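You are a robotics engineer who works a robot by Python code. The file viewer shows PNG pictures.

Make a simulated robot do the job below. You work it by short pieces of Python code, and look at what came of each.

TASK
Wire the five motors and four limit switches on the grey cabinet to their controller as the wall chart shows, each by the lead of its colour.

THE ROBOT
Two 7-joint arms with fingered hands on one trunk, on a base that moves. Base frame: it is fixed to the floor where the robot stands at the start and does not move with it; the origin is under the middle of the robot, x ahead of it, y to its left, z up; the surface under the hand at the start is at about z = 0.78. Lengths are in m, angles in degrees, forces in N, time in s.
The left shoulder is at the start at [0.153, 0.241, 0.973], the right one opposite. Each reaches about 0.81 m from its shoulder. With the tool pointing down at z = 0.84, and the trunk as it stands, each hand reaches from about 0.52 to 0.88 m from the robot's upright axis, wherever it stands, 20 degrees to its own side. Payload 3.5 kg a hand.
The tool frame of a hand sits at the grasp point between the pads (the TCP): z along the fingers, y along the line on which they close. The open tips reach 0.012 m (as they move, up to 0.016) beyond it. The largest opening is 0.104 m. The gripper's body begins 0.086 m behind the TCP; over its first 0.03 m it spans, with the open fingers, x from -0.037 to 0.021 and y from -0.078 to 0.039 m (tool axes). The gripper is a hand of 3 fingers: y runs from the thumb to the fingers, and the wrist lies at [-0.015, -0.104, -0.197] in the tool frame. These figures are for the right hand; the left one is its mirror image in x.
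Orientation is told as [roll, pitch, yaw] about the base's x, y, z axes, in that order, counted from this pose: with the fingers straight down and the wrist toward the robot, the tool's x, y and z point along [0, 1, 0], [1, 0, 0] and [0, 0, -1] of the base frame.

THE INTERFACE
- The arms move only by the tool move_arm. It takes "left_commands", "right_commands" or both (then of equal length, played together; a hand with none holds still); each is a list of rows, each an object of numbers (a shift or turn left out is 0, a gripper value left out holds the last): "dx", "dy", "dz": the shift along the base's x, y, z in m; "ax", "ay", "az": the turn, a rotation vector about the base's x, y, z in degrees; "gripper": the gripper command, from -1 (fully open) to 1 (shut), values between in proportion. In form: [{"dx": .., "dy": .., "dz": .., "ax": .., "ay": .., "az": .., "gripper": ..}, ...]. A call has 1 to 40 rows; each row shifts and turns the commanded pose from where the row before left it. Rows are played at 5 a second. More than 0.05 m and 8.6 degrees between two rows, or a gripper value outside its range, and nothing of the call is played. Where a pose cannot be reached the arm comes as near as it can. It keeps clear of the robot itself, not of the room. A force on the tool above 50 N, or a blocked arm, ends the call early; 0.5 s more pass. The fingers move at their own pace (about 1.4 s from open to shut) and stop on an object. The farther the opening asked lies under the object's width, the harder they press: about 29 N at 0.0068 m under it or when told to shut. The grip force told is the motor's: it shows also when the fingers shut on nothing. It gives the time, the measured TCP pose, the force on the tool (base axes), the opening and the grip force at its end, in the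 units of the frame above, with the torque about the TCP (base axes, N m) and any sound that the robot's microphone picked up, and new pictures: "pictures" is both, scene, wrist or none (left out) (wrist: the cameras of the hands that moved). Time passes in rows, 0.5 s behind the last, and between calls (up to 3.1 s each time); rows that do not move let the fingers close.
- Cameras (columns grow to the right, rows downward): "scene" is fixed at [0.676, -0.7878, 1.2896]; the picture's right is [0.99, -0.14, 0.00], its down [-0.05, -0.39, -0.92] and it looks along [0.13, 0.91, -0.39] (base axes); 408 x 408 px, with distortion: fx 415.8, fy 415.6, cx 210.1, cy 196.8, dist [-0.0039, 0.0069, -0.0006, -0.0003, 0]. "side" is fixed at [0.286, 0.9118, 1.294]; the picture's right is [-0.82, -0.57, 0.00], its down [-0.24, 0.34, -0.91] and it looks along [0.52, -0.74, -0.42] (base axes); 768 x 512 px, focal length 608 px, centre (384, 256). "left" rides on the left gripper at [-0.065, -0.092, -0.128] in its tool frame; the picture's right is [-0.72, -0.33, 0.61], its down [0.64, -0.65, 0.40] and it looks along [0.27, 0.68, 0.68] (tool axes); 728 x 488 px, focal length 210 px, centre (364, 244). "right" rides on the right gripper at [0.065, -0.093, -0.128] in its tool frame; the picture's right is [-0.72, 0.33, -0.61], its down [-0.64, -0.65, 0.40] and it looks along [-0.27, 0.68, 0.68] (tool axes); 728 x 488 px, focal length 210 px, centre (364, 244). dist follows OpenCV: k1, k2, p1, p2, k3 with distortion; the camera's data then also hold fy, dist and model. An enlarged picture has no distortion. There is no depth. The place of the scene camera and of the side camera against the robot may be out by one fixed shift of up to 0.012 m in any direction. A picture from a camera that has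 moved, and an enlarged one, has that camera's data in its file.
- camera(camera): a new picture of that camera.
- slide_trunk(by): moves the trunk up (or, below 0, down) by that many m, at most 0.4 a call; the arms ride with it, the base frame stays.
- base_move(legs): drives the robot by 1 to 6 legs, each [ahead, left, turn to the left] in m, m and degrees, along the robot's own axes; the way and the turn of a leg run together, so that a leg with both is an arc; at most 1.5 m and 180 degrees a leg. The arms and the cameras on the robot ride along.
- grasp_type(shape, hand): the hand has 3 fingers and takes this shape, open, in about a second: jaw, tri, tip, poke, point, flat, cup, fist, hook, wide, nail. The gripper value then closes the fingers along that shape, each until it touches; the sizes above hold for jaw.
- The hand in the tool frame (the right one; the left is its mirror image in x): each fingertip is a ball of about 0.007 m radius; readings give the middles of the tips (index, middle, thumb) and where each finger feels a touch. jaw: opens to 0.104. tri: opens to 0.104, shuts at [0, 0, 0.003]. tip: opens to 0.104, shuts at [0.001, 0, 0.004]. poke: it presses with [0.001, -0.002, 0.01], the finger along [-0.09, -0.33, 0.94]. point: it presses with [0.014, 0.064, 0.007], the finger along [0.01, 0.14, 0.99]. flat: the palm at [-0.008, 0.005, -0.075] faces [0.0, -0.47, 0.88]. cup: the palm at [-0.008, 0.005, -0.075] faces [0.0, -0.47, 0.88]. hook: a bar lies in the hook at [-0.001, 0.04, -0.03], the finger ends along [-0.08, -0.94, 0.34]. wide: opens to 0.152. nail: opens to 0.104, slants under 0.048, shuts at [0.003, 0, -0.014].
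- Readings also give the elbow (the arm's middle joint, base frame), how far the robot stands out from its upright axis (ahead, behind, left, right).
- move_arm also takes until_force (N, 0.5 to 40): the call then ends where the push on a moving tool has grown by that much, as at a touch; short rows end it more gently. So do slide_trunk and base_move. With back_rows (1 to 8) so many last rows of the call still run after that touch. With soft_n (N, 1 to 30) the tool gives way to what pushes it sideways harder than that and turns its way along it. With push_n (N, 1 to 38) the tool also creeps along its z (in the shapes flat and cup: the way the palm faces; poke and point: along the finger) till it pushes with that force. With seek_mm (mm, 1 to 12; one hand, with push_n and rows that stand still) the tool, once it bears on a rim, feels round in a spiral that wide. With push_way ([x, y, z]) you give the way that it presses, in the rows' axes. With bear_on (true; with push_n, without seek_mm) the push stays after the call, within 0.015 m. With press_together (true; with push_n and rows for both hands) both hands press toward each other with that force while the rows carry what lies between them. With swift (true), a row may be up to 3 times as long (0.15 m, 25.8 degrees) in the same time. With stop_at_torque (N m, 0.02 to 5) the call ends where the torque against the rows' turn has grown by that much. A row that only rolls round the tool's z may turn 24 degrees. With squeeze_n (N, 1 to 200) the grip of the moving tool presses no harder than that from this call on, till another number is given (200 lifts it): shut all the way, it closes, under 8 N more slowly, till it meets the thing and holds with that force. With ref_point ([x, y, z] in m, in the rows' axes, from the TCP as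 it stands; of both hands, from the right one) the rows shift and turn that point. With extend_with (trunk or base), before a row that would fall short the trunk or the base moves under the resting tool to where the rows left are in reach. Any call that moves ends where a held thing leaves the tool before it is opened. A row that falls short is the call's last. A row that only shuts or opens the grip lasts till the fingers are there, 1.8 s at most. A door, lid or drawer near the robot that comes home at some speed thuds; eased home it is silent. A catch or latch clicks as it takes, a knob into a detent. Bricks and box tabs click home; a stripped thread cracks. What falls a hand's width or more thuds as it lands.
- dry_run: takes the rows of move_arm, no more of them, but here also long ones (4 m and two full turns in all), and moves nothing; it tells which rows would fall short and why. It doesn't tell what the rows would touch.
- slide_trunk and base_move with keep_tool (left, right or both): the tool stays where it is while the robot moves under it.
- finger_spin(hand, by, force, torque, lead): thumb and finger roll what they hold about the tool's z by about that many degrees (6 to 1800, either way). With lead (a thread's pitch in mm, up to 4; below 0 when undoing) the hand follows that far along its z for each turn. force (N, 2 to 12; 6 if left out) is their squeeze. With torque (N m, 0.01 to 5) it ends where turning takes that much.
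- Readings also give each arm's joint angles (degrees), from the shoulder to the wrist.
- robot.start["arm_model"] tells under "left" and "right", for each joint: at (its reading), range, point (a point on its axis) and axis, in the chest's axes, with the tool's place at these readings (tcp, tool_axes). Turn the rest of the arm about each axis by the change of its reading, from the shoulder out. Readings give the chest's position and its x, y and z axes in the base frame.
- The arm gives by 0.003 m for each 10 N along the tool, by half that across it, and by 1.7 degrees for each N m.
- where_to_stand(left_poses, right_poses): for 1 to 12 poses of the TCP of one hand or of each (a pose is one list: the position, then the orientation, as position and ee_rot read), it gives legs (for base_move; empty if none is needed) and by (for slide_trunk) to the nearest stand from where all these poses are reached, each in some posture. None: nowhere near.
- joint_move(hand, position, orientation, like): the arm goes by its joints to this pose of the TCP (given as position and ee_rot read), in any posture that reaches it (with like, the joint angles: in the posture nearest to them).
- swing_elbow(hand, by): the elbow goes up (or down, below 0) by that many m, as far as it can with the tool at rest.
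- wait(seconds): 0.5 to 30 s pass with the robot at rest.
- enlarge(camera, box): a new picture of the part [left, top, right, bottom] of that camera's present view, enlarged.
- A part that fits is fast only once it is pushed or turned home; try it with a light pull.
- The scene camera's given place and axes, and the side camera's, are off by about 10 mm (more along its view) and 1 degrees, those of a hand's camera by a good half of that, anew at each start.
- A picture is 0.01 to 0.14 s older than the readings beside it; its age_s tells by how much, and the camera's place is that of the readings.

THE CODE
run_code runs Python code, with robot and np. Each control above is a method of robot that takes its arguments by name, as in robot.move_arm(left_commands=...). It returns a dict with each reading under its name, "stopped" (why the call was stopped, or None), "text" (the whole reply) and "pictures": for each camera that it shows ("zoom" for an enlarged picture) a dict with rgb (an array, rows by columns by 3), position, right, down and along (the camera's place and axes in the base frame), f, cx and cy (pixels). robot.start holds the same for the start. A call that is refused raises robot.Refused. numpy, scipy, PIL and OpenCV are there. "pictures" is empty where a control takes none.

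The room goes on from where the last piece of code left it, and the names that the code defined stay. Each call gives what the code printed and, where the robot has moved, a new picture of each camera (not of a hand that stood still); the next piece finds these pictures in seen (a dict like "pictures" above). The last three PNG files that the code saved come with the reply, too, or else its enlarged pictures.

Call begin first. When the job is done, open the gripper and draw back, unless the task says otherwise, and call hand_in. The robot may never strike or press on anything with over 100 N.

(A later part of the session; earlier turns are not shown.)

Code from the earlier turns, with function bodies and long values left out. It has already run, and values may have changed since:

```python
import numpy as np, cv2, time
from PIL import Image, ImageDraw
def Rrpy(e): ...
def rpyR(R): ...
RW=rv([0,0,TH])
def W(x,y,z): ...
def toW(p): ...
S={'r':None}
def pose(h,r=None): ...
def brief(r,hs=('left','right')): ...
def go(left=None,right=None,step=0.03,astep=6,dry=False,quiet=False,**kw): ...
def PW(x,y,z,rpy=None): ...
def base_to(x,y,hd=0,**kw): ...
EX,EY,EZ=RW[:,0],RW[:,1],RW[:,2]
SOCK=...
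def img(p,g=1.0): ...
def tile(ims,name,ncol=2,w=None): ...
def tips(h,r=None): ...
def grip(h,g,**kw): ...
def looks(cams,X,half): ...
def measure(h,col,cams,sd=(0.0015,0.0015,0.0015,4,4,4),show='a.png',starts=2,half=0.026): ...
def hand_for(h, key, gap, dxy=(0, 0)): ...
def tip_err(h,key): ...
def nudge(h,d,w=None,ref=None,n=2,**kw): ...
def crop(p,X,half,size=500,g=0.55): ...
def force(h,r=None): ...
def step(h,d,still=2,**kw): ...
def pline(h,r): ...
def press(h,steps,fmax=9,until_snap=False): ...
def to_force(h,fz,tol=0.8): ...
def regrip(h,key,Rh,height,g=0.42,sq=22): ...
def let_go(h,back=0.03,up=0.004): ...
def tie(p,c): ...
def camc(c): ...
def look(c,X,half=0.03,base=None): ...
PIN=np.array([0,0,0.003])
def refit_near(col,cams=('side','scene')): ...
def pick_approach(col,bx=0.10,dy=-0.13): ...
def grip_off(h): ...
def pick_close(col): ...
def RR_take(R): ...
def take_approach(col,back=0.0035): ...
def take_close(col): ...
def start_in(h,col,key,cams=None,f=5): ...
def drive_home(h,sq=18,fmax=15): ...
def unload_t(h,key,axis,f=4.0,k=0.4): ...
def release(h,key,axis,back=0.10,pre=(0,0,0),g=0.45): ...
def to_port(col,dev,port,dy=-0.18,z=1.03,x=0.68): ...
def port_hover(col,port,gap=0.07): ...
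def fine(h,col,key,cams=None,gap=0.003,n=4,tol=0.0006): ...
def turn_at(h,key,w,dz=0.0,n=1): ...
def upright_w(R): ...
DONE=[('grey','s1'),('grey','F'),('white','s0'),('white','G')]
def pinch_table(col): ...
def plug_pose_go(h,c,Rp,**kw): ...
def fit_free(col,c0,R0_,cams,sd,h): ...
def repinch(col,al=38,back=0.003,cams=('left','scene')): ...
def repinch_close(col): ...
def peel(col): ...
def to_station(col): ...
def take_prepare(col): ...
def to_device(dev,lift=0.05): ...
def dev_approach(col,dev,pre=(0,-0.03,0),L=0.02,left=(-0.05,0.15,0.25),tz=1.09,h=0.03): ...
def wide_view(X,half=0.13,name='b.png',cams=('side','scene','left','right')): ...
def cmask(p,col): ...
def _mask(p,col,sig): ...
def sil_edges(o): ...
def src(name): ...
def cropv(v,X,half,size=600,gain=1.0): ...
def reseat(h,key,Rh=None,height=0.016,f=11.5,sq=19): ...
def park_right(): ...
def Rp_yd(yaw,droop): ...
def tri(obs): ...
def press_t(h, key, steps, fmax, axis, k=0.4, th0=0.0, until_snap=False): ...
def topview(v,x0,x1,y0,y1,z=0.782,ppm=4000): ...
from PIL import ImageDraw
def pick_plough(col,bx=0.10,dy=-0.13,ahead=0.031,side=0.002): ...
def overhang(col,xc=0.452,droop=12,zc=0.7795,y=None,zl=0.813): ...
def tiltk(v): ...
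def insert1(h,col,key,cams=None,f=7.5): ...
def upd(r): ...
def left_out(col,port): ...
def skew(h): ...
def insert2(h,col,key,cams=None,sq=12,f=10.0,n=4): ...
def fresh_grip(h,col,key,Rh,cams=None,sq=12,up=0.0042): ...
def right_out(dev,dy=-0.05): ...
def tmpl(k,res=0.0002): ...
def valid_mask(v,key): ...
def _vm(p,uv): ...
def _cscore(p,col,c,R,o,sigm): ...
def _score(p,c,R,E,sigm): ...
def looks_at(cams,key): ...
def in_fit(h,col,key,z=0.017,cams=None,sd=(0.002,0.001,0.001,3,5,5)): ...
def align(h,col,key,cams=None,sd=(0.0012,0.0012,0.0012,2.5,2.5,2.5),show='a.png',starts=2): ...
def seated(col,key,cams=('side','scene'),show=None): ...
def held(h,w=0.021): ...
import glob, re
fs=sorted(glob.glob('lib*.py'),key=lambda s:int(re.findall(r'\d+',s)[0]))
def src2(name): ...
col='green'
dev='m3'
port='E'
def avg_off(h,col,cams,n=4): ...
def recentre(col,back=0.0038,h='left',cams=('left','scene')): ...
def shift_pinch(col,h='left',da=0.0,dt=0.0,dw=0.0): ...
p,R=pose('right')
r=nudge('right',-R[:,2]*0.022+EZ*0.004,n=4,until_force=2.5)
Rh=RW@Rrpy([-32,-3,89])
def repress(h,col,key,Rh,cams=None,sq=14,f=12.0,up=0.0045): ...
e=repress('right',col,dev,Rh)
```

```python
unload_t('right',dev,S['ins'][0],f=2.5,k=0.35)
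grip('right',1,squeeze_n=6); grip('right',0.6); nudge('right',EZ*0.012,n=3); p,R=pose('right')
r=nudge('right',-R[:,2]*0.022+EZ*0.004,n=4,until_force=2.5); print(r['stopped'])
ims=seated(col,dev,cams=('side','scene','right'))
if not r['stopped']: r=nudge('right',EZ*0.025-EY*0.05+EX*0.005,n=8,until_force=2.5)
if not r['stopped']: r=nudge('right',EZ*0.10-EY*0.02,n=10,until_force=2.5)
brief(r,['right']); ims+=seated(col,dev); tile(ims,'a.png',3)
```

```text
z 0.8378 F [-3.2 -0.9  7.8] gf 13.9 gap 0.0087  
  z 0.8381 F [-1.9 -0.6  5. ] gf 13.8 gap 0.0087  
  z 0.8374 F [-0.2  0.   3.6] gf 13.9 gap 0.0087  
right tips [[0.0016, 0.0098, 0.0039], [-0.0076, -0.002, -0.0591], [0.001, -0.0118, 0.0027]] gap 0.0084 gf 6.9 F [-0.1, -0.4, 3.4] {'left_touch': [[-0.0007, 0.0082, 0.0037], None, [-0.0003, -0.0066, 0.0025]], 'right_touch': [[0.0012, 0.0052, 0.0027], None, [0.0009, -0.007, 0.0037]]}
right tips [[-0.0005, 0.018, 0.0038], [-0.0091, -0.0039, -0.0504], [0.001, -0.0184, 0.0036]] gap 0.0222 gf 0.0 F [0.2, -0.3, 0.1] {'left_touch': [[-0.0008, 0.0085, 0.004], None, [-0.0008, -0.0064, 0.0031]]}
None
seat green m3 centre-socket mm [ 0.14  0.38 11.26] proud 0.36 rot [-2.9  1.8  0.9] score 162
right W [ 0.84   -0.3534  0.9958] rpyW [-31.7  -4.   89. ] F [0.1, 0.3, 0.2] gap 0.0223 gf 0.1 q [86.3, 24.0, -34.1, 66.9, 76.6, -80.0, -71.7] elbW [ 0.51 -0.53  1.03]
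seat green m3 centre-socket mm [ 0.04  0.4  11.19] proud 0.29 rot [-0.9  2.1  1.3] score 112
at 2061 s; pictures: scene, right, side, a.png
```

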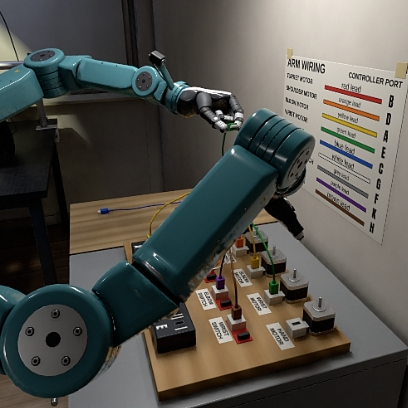

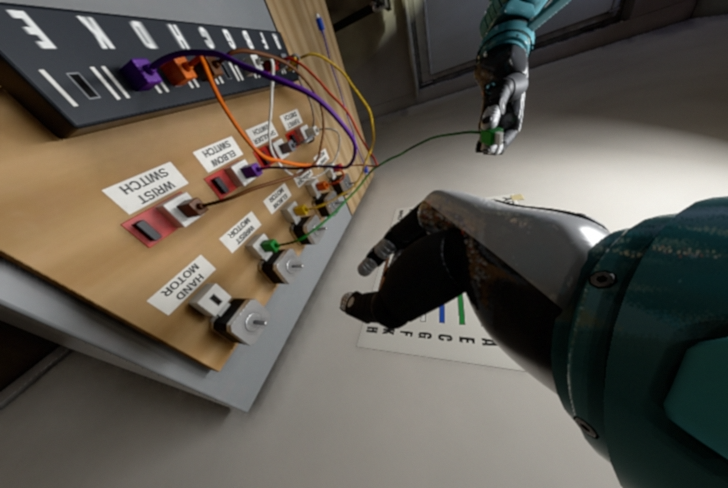

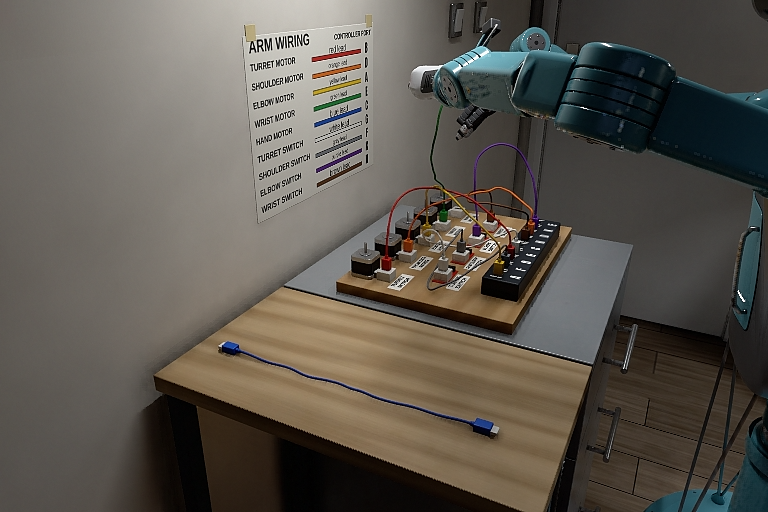

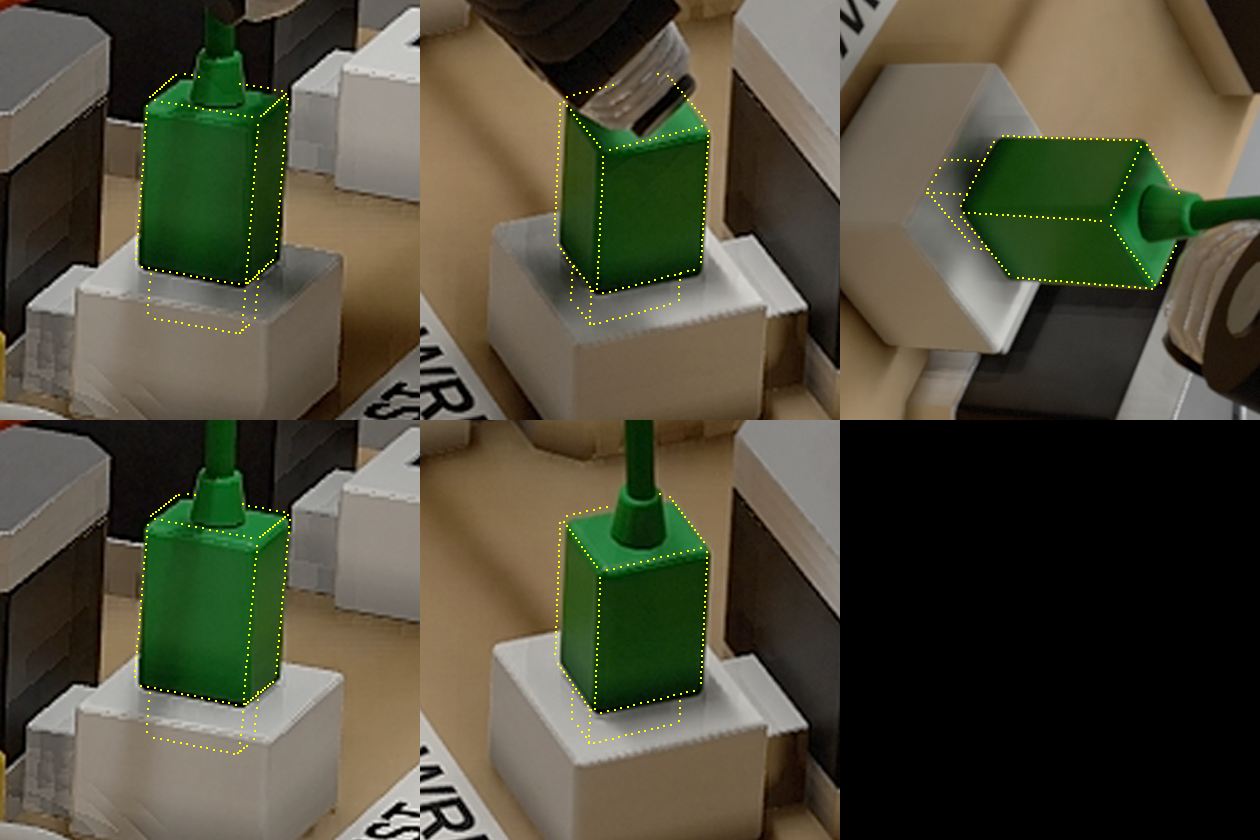

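```python
DONE.append((col,dev)); park_right()
src2('looks'); src2('proj'); src2('wide_view')
vs=looks(['side','scene'],W(0.75,-0.24,0.92),0.17)
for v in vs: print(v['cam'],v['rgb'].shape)
tile([Image.fromarray(np.asarray(v['rgb'])).resize((int(v['rgb'].shape[1]*800/v['rgb'].shape[0]),800)).crop((0,0,1200,800)) for v in vs],'a.png',2)
```

```text
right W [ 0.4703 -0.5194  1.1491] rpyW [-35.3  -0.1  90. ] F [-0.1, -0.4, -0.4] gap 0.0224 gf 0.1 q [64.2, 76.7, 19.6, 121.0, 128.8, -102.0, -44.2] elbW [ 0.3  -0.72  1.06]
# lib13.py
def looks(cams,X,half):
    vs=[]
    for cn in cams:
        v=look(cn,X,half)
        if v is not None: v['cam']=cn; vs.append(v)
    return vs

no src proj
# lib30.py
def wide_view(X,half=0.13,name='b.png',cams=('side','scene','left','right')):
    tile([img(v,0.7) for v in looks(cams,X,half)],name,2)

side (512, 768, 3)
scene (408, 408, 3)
at 2070 s; pictures: scene, right, side
```

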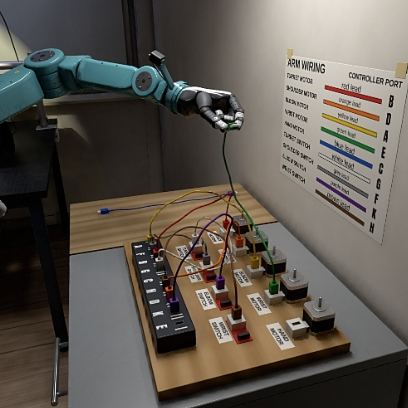

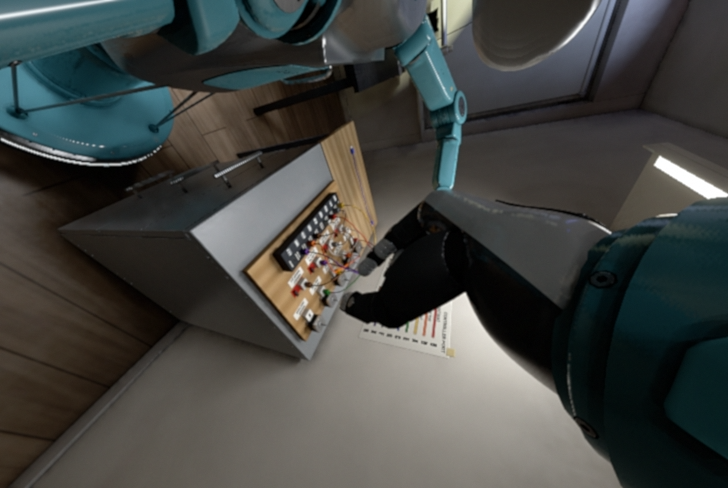

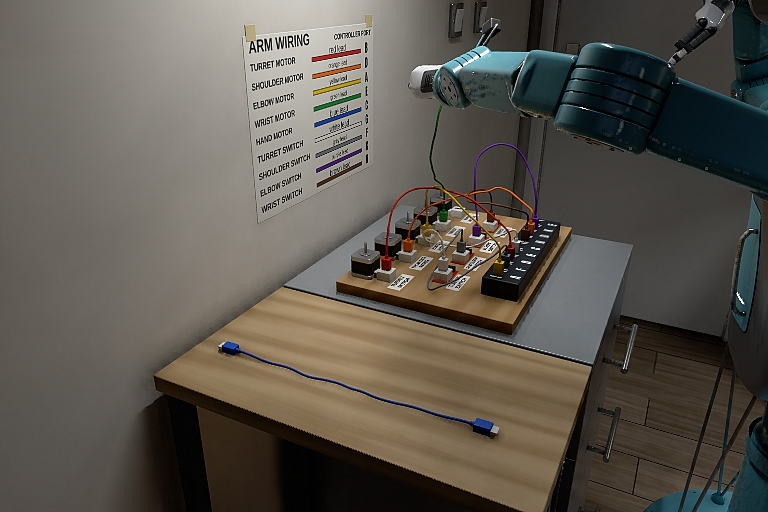

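```python
def pj(v,P):
    Q=np.asarray(P)-np.array(v['position']); d=Q@np.array(v['along'])
    return v['cx']+v['f']*(Q@np.array(v['right']))/d, v['cy']+v['f']*(Q@np.array(v['down']))/d
def cmask(v,name):
    hsv=cv2.cvtColor(np.asarray(v['rgb']).astype('uint8'),cv2.COLOR_RGB2HSV); H,Sa,V=[hsv[...,i].astype(int) for i in range(3)]
    return {'purple':(H>125)&(H<150)&(Sa>110)&(V>25),'orange':(H>=5)&(H<15)&(Sa>190)&(V>70),'green':(H>50)&(H<80)&(Sa>110)&(V>20),'blue':(H>105)&(H<122)&(Sa>140)&(V>30),'yellow':(H>19)&(H<30)&(Sa>180)&(V>90),'red':((H>172)|(H<3))&(Sa>170)&(V>50)}[name]
def carve(vs,name,box=((0.62,0.92),(-0.42,-0.02),(0.87,1.06)),d=0.0025):
    g=np.stack(np.meshgrid(*[np.arange(a,b,d) for a,b in box],indexing='ij'),-1).reshape(-1,3); P=g@np.array([EX,EY,EZ]); ok=np.ones(len(P),bool)
    for v in vs:
        m=cv2.dilate(cmask(v,name).astype('uint8'),np.ones((2,2),'uint8'))>0; U,V=pj(v,P); U=np.round(U).astype(int); V=np.round(V).astype(int)
        ins=(U>=0)&(U<m.shape[1])&(V>=0)&(V<m.shape[0]); o=np.zeros(len(P),bool); o[ins]=m[V[ins],U[ins]]; ok&=o
    return g[ok]
vs=looks(['side','scene'],W(0.75,-0.24,0.92),0.17)
def plotc(vs,names):
    im=Image.new('RGB',(1300,660),'white'); dr=ImageDraw.Draw(im); s=1500
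    for k,p in SOCK.items():
        q=toW(p); dr.text(((0-q[1])*s,(0.95-q[0])*s),k,fill='black'); dr.text((680+(q[0]-0.6)*s,(1.1-q[2])*s),k,fill='black')
    for n in names:
        g=carve(vs,n)
        for q in g: dr.point(((0-q[1])*s,(0.95-q[0])*s),fill=n); dr.point((680+(q[0]-0.6)*s,(1.1-q[2])*s),fill=n)
        if len(g): print(n,len(g),'top',np.round(g[g[:,2]>g[:,2].max()-0.006].mean(0),3))
    im.save('b.png')
plotc(vs,['purple','orange','yellow','red','green'])
tile([img(v,1.0) for v in vs],'a.png',2)
```

```text
purple 403 top [ 0.738 -0.235  1.009]
orange 618 top [ 0.757 -0.139  0.95 ]
yellow 194 top [ 0.775 -0.084  0.957]
red 392 top [ 0.823 -0.1    0.95 ]
green 176 top [ 0.809 -0.114  1.044]
at 2070 s; pictures: b.png, a.png
```

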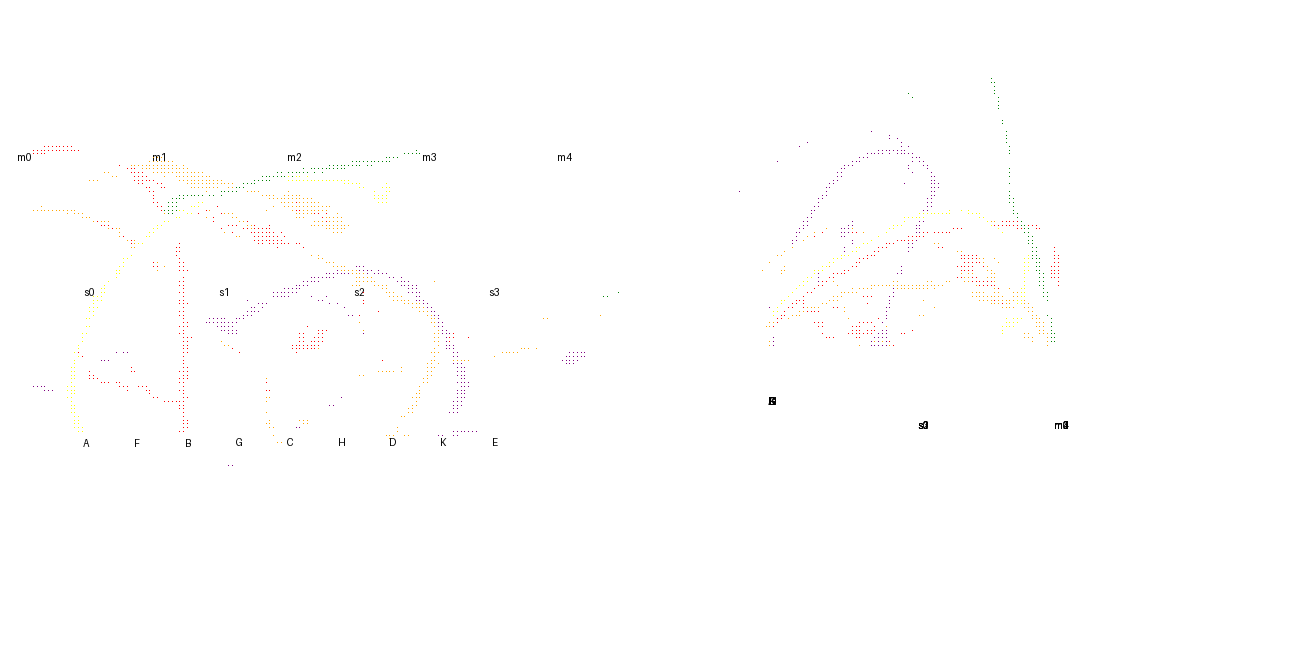

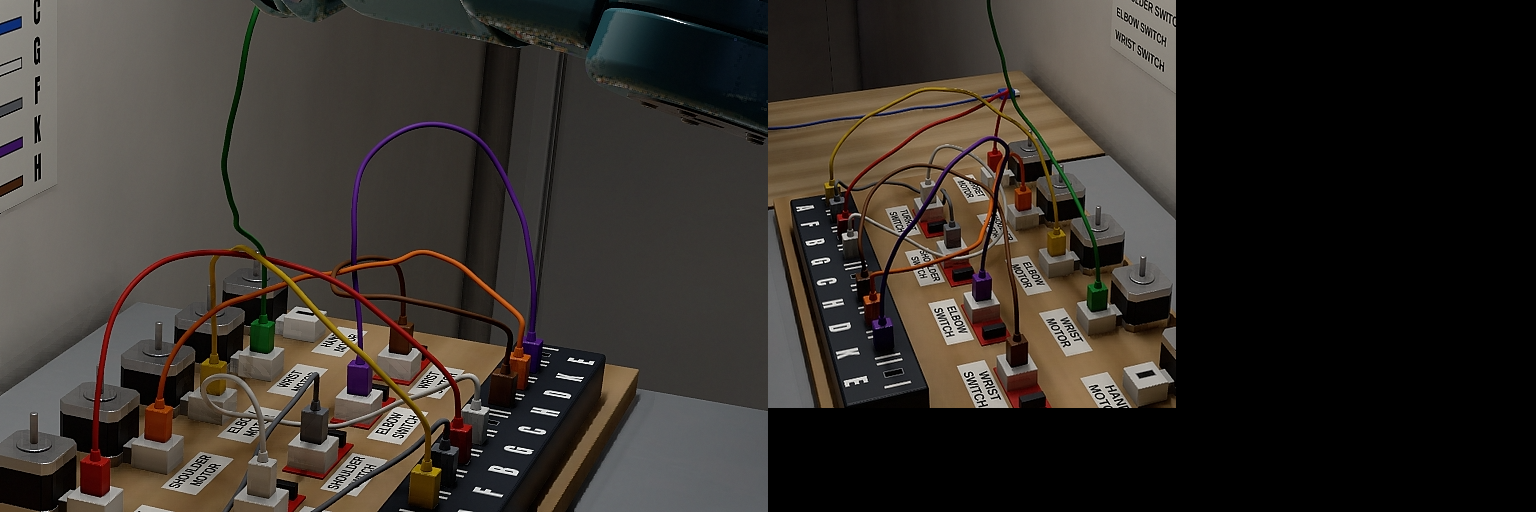

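```python
r=go(left=PW(0.78,-0.27,1.10,[-45,0,0]),step=0.012,astep=4,until_force=3)
base_to(0.11,-0.33,keep_tool='left')
r=go(left=PW(0.75,-0.34,1.08,[-30,0,0]),step=0.012,astep=4,until_force=3)
base_to(0.11,-0.505,keep_tool='left')
r=go(left=PW(0.71,-0.35,1.04,[10,0,0]),step=0.012,astep=4,until_force=3)
r=upd(robot.swing_elbow(hand='left',by=float(max(0.0,1.26-S['r']['left_elbow'][2])))); brief(r,['left'])
print(held('left')); ims=measure('left',col,['left','scene','side'])
```

```text
left W [ 0.7777 -0.2694  1.0985] rpyW [-45.3   0.1  -0. ] F [0.8, 0.4, 0.8] gap 0.0092 gf 9.2 q [147.8, 7.8, -130.7, 79.3, 128.0, -19.4, 74.4] elbW [0.48 0.07 1.28]
base [ 0.1045 -0.3334  0.1   ] None
left W [ 0.7506 -0.341   1.0792] rpyW [-30.    0.1   0. ] F [-0.6, -0.5, 0.6] gap 0.0093 gf 9.4 q [145.2, 15.8, -124.4, 80.8, 114.5, -36.4, 69.5] elbW [ 0.45 -0.04  1.27]
base [ 0.1097 -0.5046 -0.1   ] None
left W [ 0.7099 -0.3501  1.0405] rpyW [ 9.9 -0.2 -0.1] F [0.1, 1.5, -0.8] gap 0.0093 gf 9.2 q [149.0, 26.3, -121.9, 97.1, 90.4, -68.2, 63.5] elbW [ 0.43 -0.15  1.27]
left W [ 0.7099 -0.3503  1.0406] rpyW [ 9.8 -0.2 -0.1] F [0.0, 0.7, 0.9] gap 0.009 gf 9.5 q [149.0, 26.3, -121.9, 97.1, 90.5, -68.2, 63.4] elbW [ 0.43 -0.15  1.27]
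True
Traceback (most recent call last):
  File "code217", line 7, in <module>
    print(held('left')); ims=measure('left',col,['left','scene','side'])
                             ~~~~~~~^^^^^^^^^^^^^^^^^^^^^^^^^^^^^^^^^^^^
cv2.error: OpenCV(4.12.0) :-1: error: (-5:Bad argument) in function 'GaussianBlur'
> Overload resolution failed:
>  - src data type = bool is not supported
>  - Expected Ptr<cv::UMat> for argument 'src'
at 2090 s; pictures: scene, right, left, side, 3593_zoom.png, 3595_zoom.png, 3597_zoom.png
```

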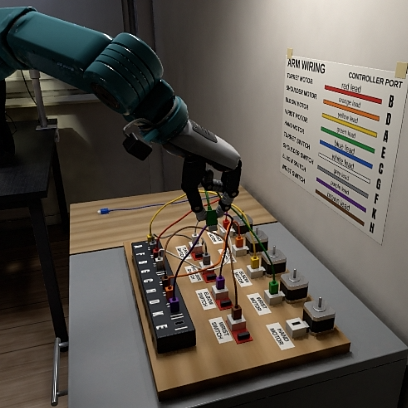

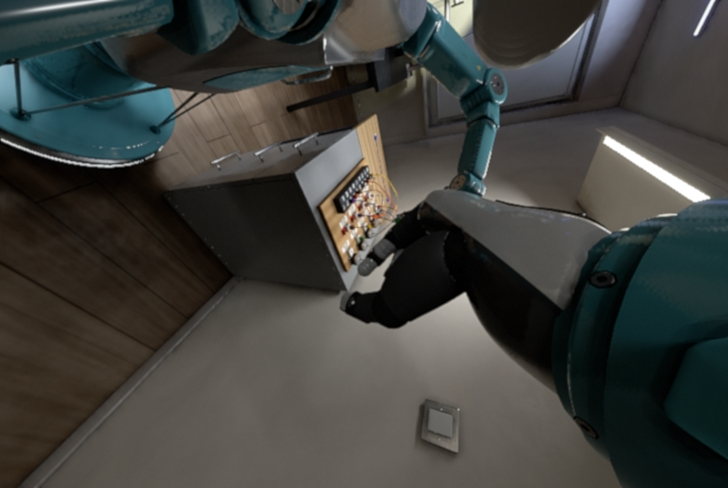

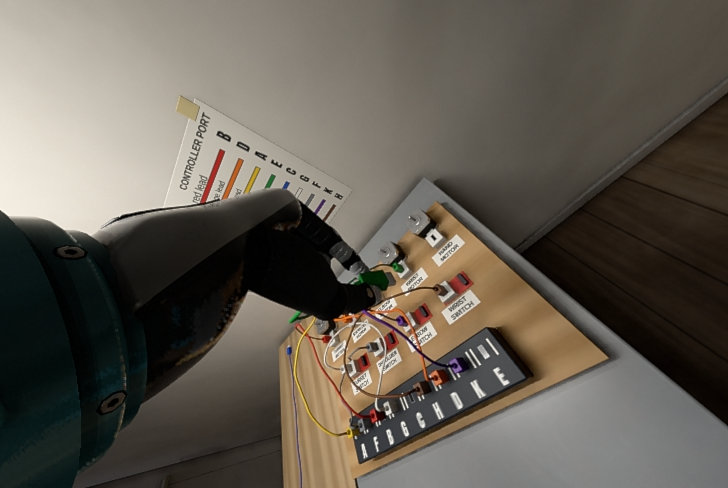

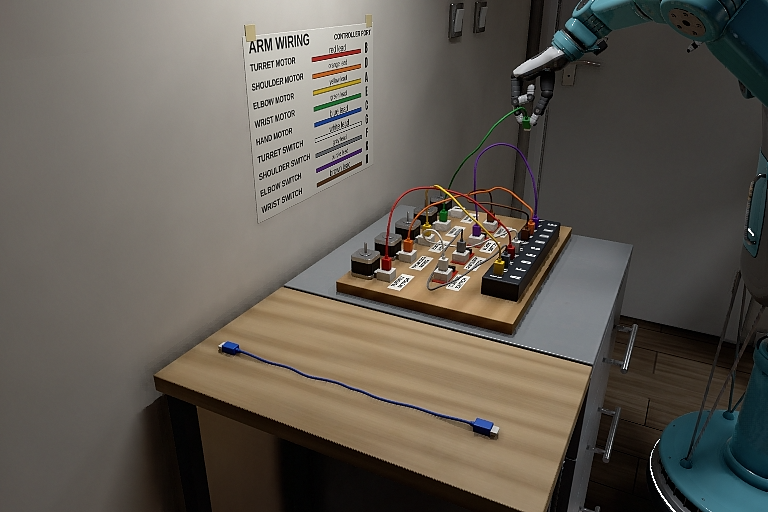

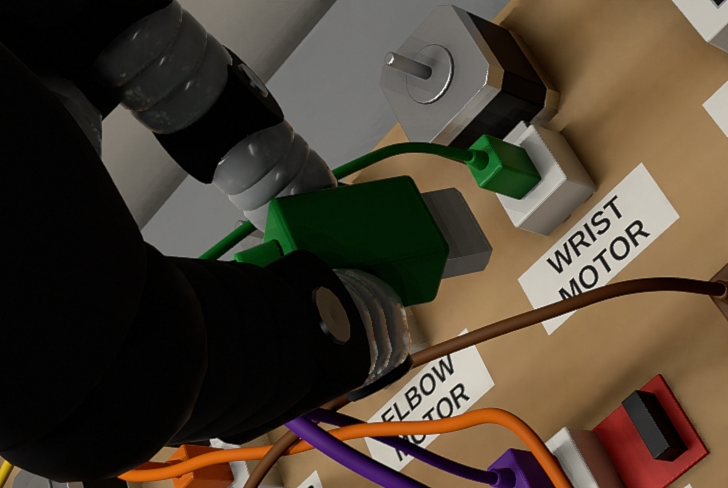

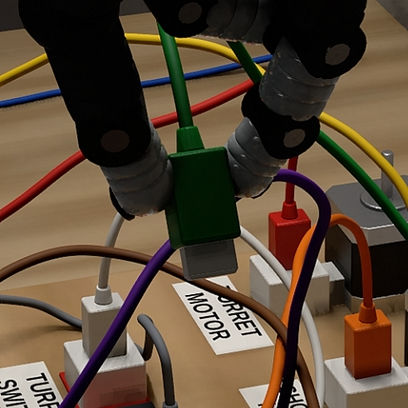

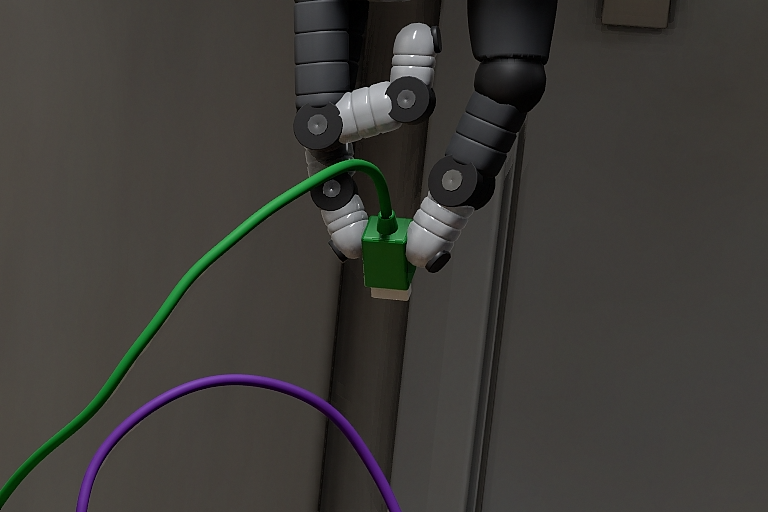

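```python
hsvmask=cmask; pj2=pj
for n in ['pj','cmask','carve','plotc','avg_off','recentre','shift_pinch','repress']:
    print(n,[f for f in fs if re.search(r'(^def '+n+r'\(|^'+n+r'\s*=)',open(f).read(),re.M)], 'used in',[f for f in fs if re.search(r'\b'+n+r'\(',open(f).read())])
src2('cmask'); src2('pj'); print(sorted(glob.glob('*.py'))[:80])
```

```text
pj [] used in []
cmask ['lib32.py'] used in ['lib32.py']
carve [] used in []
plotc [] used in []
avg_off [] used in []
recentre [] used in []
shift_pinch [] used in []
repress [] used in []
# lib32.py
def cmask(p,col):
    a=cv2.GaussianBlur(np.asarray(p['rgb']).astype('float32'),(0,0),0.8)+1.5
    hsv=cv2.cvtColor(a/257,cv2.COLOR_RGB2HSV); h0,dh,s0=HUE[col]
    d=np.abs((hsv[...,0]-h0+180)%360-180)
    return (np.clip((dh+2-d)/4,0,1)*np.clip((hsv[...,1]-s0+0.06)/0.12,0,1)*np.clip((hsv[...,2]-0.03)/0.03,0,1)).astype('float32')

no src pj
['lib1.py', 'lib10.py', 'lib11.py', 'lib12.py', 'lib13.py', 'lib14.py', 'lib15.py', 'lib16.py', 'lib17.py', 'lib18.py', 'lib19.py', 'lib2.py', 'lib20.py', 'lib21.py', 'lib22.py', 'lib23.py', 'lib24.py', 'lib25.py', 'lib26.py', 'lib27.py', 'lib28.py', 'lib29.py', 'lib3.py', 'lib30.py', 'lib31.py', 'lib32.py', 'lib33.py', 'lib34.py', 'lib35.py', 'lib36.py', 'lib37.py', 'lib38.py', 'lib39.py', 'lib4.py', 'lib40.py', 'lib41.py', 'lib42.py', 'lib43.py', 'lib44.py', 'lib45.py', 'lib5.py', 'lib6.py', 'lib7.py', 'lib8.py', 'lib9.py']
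at 2090 s; pictures: none, as the robot has not moved
```

```python
exec(re.search(r'^def cmask\(.*?(?=^\S|\Z)',open('lib32.py').read(),re.S|re.M).group(0))
def carve(vs,name,box=((0.62,0.92),(-0.42,-0.02),(0.87,1.06)),d=0.0025):
    g=np.stack(np.meshgrid(*[np.arange(a,b,d) for a,b in box],indexing='ij'),-1).reshape(-1,3); P=g@np.array([EX,EY,EZ]); ok=np.ones(len(P),bool)
    for v in vs:
        m=cv2.dilate(hsvmask(v,name).astype('uint8'),np.ones((2,2),'uint8'))>0; U,V=pj2(v,P); U=np.round(U).astype(int); V=np.round(V).astype(int)
        ins=(U>=0)&(U<m.shape[1])&(V>=0)&(V<m.shape[0]); o=np.zeros(len(P),bool); o[ins]=m[V[ins],U[ins]]; ok&=o
    return g[ok]
ims=measure('left',col,['left','scene','side'],sd=(0.0015,0.0015,0.0015,4,7,4)); print(grip_off('left')); p,R=hand_for('left',port,0.008); print(np.round(toW(p),4),np.round(rpyR(RW.T@R),1))
```

```text
fit [187.4, 187.2] d [ 2.3 -0.5 -1.   0.2 -5.5  1.8] alt [ 2.3 -0.4 -1.   0.3 -5.5  1.8] inhand mm [-3.2  0.5  8.6] alpha -40.7 ay 0.3 shifts {'scene': [-0.9, -0.1, -0.8], 'side': [-1.0, -0.3, 0.4]}
[-5.7 -1.5  2.1]
[ 0.6586 -0.3309  0.8722] [40.7  0.3 -1.3]
at 2090 s; pictures: a.png
```

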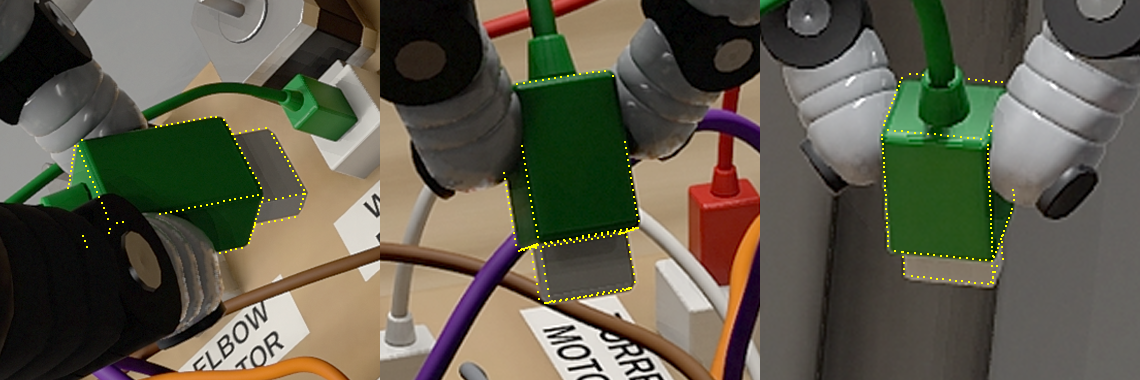

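```python
pf,Rf=hand_for('left',port,0.03)
r=go(left=(W(0.675,-0.352,0.97),RW@Rrpy([30,0,0])),step=0.008,astep=3,until_force=2.5)
if not r['stopped']: r=go(left=(pf-EY*0.006,Rf),step=0.007,astep=3,until_force=2.5)
print(r['stopped'],held('left'))
ims=measure('left',col,['left','side','scene'],sd=(0.0015,0.0015,0.0015,4,6,4))
```

```text
left W [ 0.6741 -0.352   0.9688] rpyW [30.4  0.  -0.2] F [-0.6, 0.3, -0.1] gap 0.0098 gf 8.5 q [143.4, 15.5, -124.9, 105.9, 79.3, -80.4, 74.6] elbW [ 0.46 -0.21  1.26]
left W [ 0.6586 -0.3361  0.8947] rpyW [40.5  0.3 -1.3] F [-0.1, -0.6, -0.1] gap 0.0098 gf 8.6 q [132.1, 12.5, -126.1, 109.6, 67.8, -89.9, 80.4] elbW [ 0.49 -0.22  1.2 ]
None True
fit [171.3, 171.2] d [-0.5 -0.4  0.6 -0.8 -1.1 -0.4] alt [-0.5 -0.4  0.6 -0.7 -1.1 -0.4] inhand mm [-3.3  0.2  7.9] alpha -41.9 ay -0.0 shifts {'side': [-0.5, 0.0, -0.4], 'scene': [-0.5, -0.4, -0.6]}
at 2098 s; pictures: scene, left, side, a.png
```

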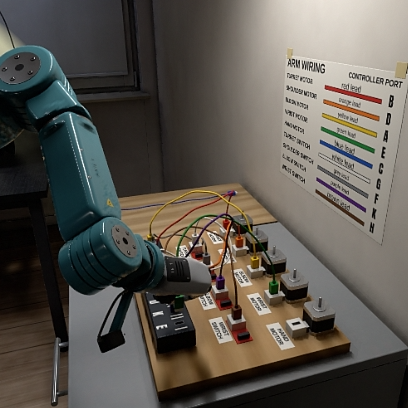

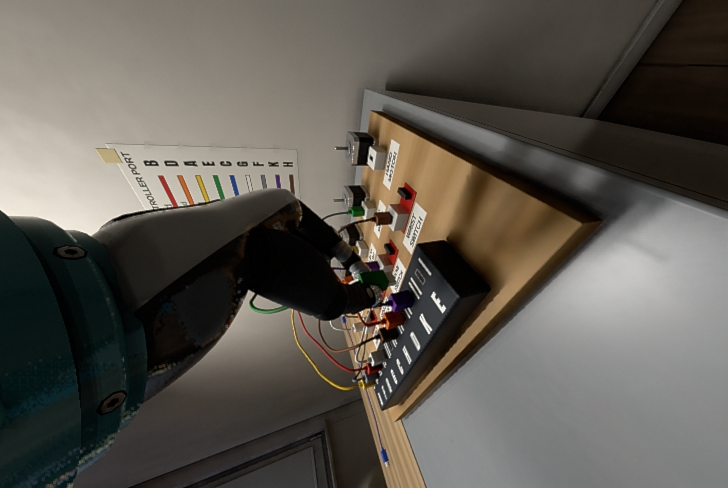

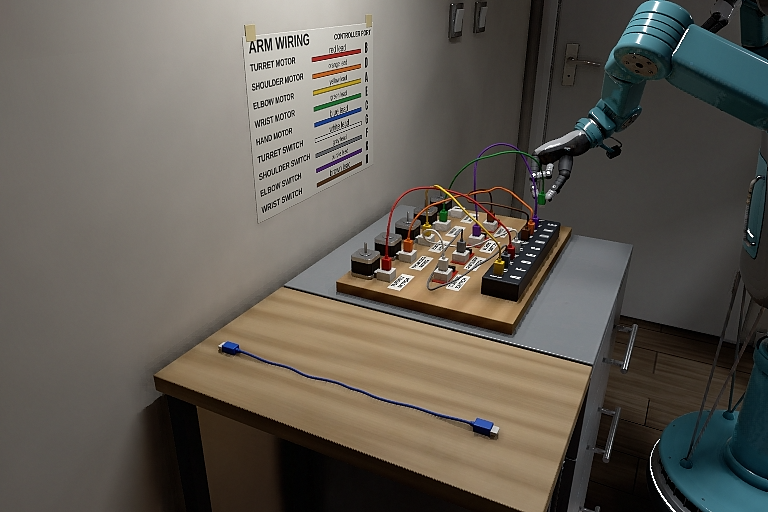

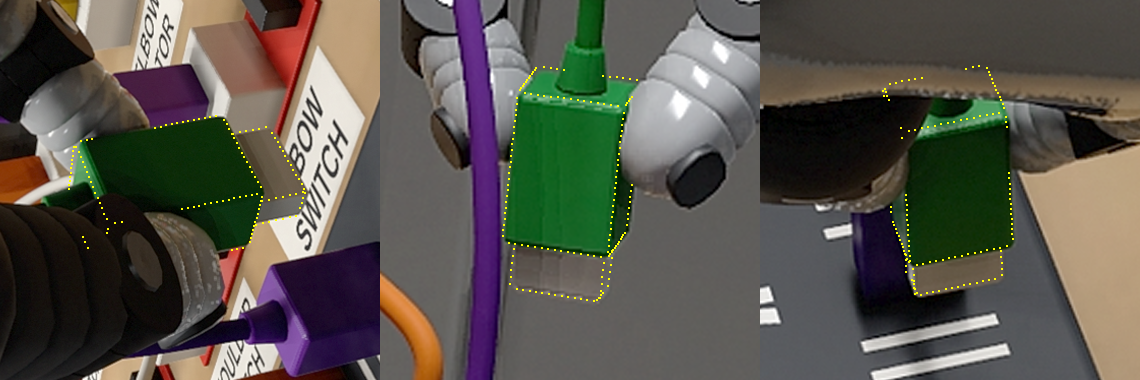

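```python
r=go(left=hand_for('left',port,0.010),step=0.004,until_force=2.5)
if not r['stopped']: ims=fine('left',col,port,cams=['left','side','scene'],gap=0.004); tile(ims,'a.png',3); print(np.round(tip_err('left',port)*1e3,2))
```

```text
left W [ 0.6594 -0.332   0.8734] rpyW [42.   0.  -1.7] F [0.0, -0.1, 0.1] gap 0.0098 gf 9.2 q [124.6, 13.6, -125.0, 108.6, 61.1, -93.1, 80.6] elbW [ 0.5  -0.22  1.18]
align [134.8, 134.8] {'left': (0.9, [-0.2, -0.3, -0.7])} tip err mm [ 0.35 -0.07  9.12] rot fix [-1.   0.9  1.8] inhand [-4.  -0.3  7.9]
align [149.9, 148.9] {'left': (0.89, [-1.0, 0.9, 0.2])} tip err mm [-0.69  0.2   4.03] rot fix [ 0.3 -0.3  0.3] inhand [-2.8 -1.1  7.8]
align [143.5, 143.4] {'left': (0.89, [-1.0, 0.8, 0.2])} tip err mm [-1.12  0.28  4.29] rot fix [ 1.2 -2.3  2. ] inhand [-2.4 -0.9  7.9]
align [146.9, 146.9] {'left': (0.9, [-0.8, 0.3, -0.4])} tip err mm [-0.27 -0.26  3.8 ] rot fix [ 1.8 -2.8  2. ] inhand [-3.  -0.3  8.8]
[-0.6   0.04  4.46]
at 2104 s; pictures: scene, left, side, a.png
```

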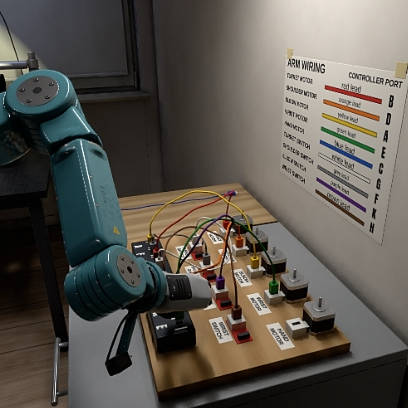

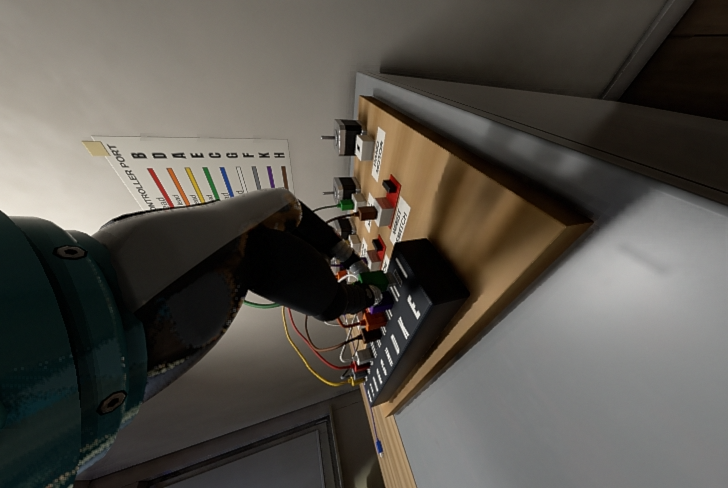

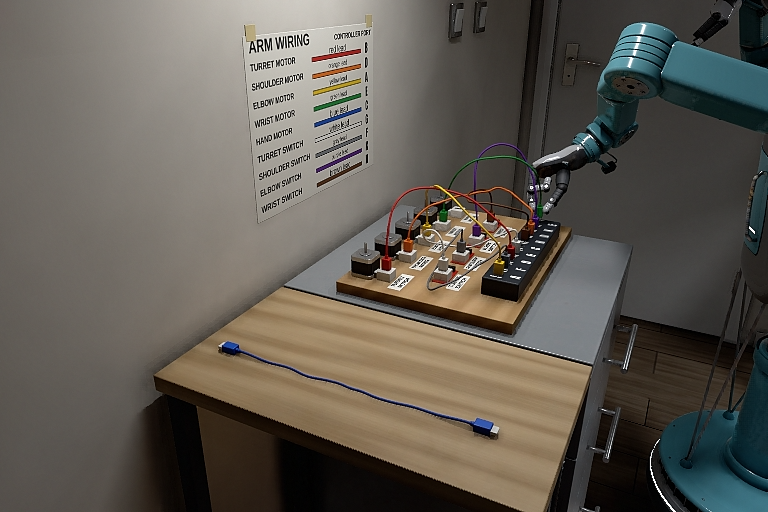

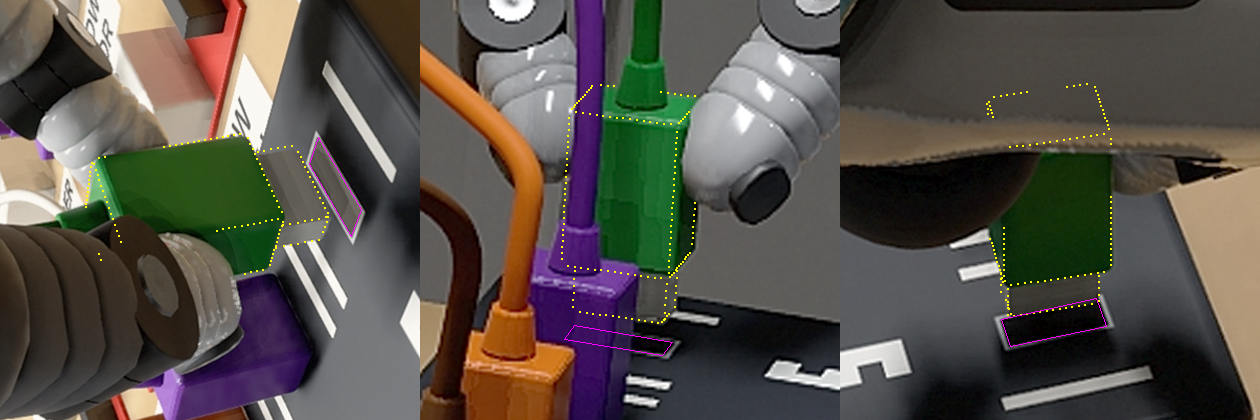

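```python
step('left',np.zeros(3),1)
e,w=align('left',col,port,cams=['left','scene'],show=None,sd=(0.001,0.001,0.001,3,3,3)); ims=S['ims']
e2,w2=align('left',col,port,cams=['left','scene','side'],show=None,sd=(0.001,0.001,0.001,3,3,3)); ims=ims+S['ims']
tile(ims,'a.png',3); brief(S['r'],['left'])
```

```text
align [91.7, 91.1] {'left': (0.89, [-0.4, 0.1, -0.4])} tip err mm [ 0.42 -0.42  4.29] rot fix [-0.   0.9 -0.4] inhand [-3.4  0.2  8.5]
align [136.2, 136.1] {'left': (0.89, [-0.4, 0.1, -0.4])} tip err mm [ 0.16 -0.31  4.07] rot fix [ 0.7 -0.5 -1.9] inhand [-3.3  0.4  8.9]
left W [ 0.659  -0.3313  0.8684] rpyW [42.5 -1.   0.7] F [-0.1, 0.7, -0.4] gap 0.0104 gf 9.1 q [123.3, 12.3, -125.2, 107.0, 61.4, -95.0, 82.8] elbW [ 0.51 -0.22  1.17]
at 2105 s; pictures: scene, side, a.png
```

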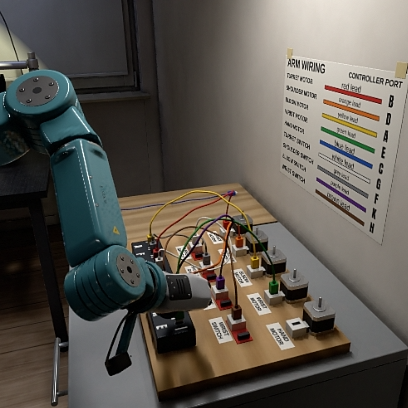

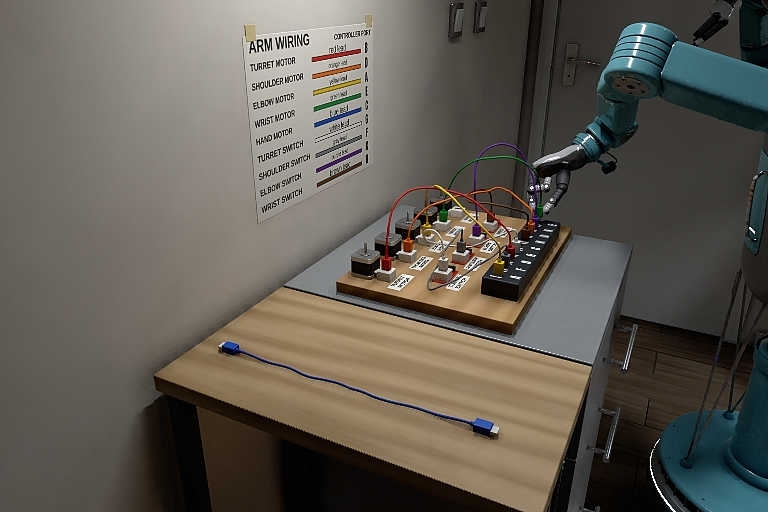

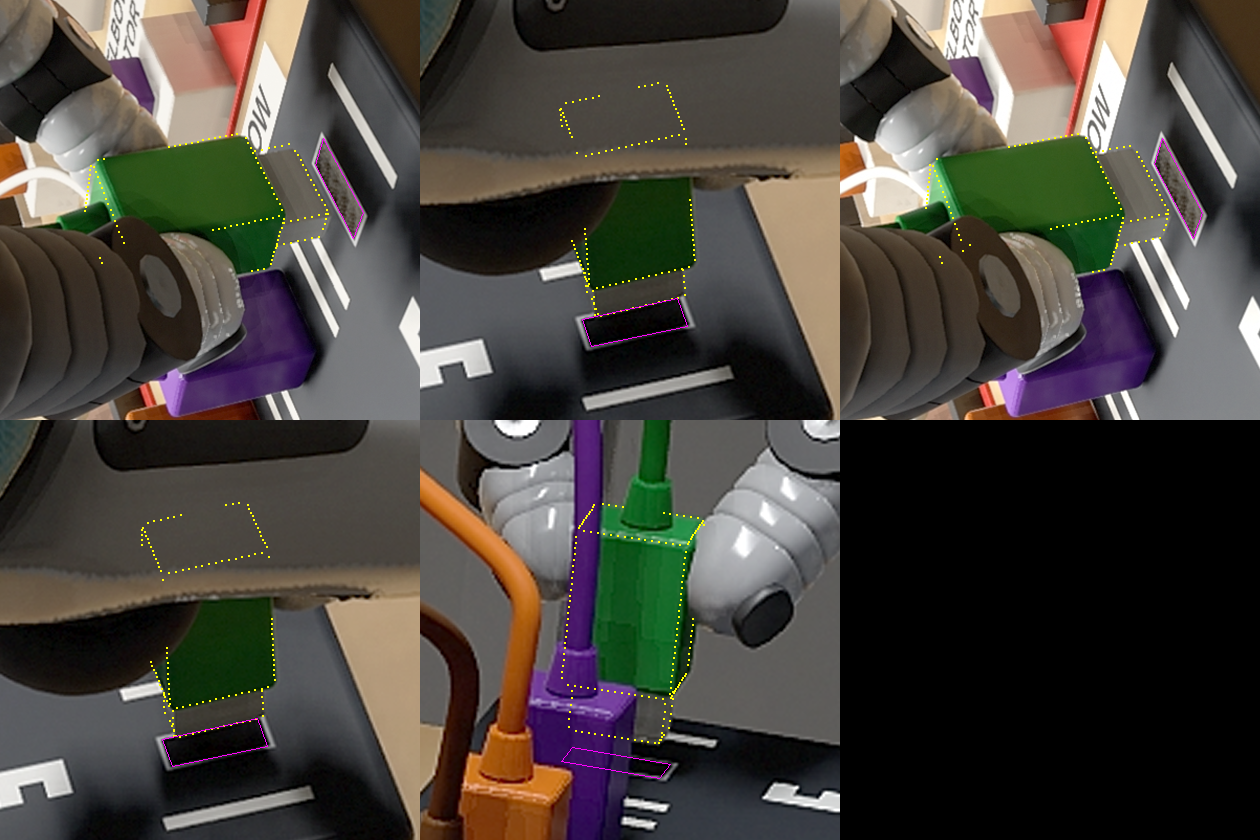

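```python
S['lax'],S['lk']=tiltk(-EY*0.22-EX*0.1); CE=['left','scene','side']
e=insert1('left',col,port,cams=CE,f=6.8); print(e,S['heard']); tile(S['ims'],'a.png',3)
```

```text
z 0.8652 F [0.1 0.1 0. ] gf 9.1 gap 0.0104  
  z 0.8643 F [-0.1 -0.1  1. ] gf 9.0 gap 0.0104  
  z 0.8614 F [ 0.1 -0.3  2.8] gf 8.8 gap 0.0105  
  z 0.8612 F [ 0.3 -0.   4. ] gf 8.8 gap 0.0104  
  z 0.8602 F [ 0.9 -0.5  5.9] gf 9.3 gap 0.0105  
  z 0.8598 F [ 0.5 -0.4  7.8] gf 8.8 gap 0.0105  
tip now mm [ 0.   0.3 -3.2] centre [-0.2  0.  15.7] axis [ 0.015  0.016 -1.   ] twist -0.2 [117, 117] {'left': (0.87, [-1.2, 0.6, -0.6])}
[ 0.0332  0.3373 -3.2218] []
at 2109 s; pictures: scene, left, side, a.png
```

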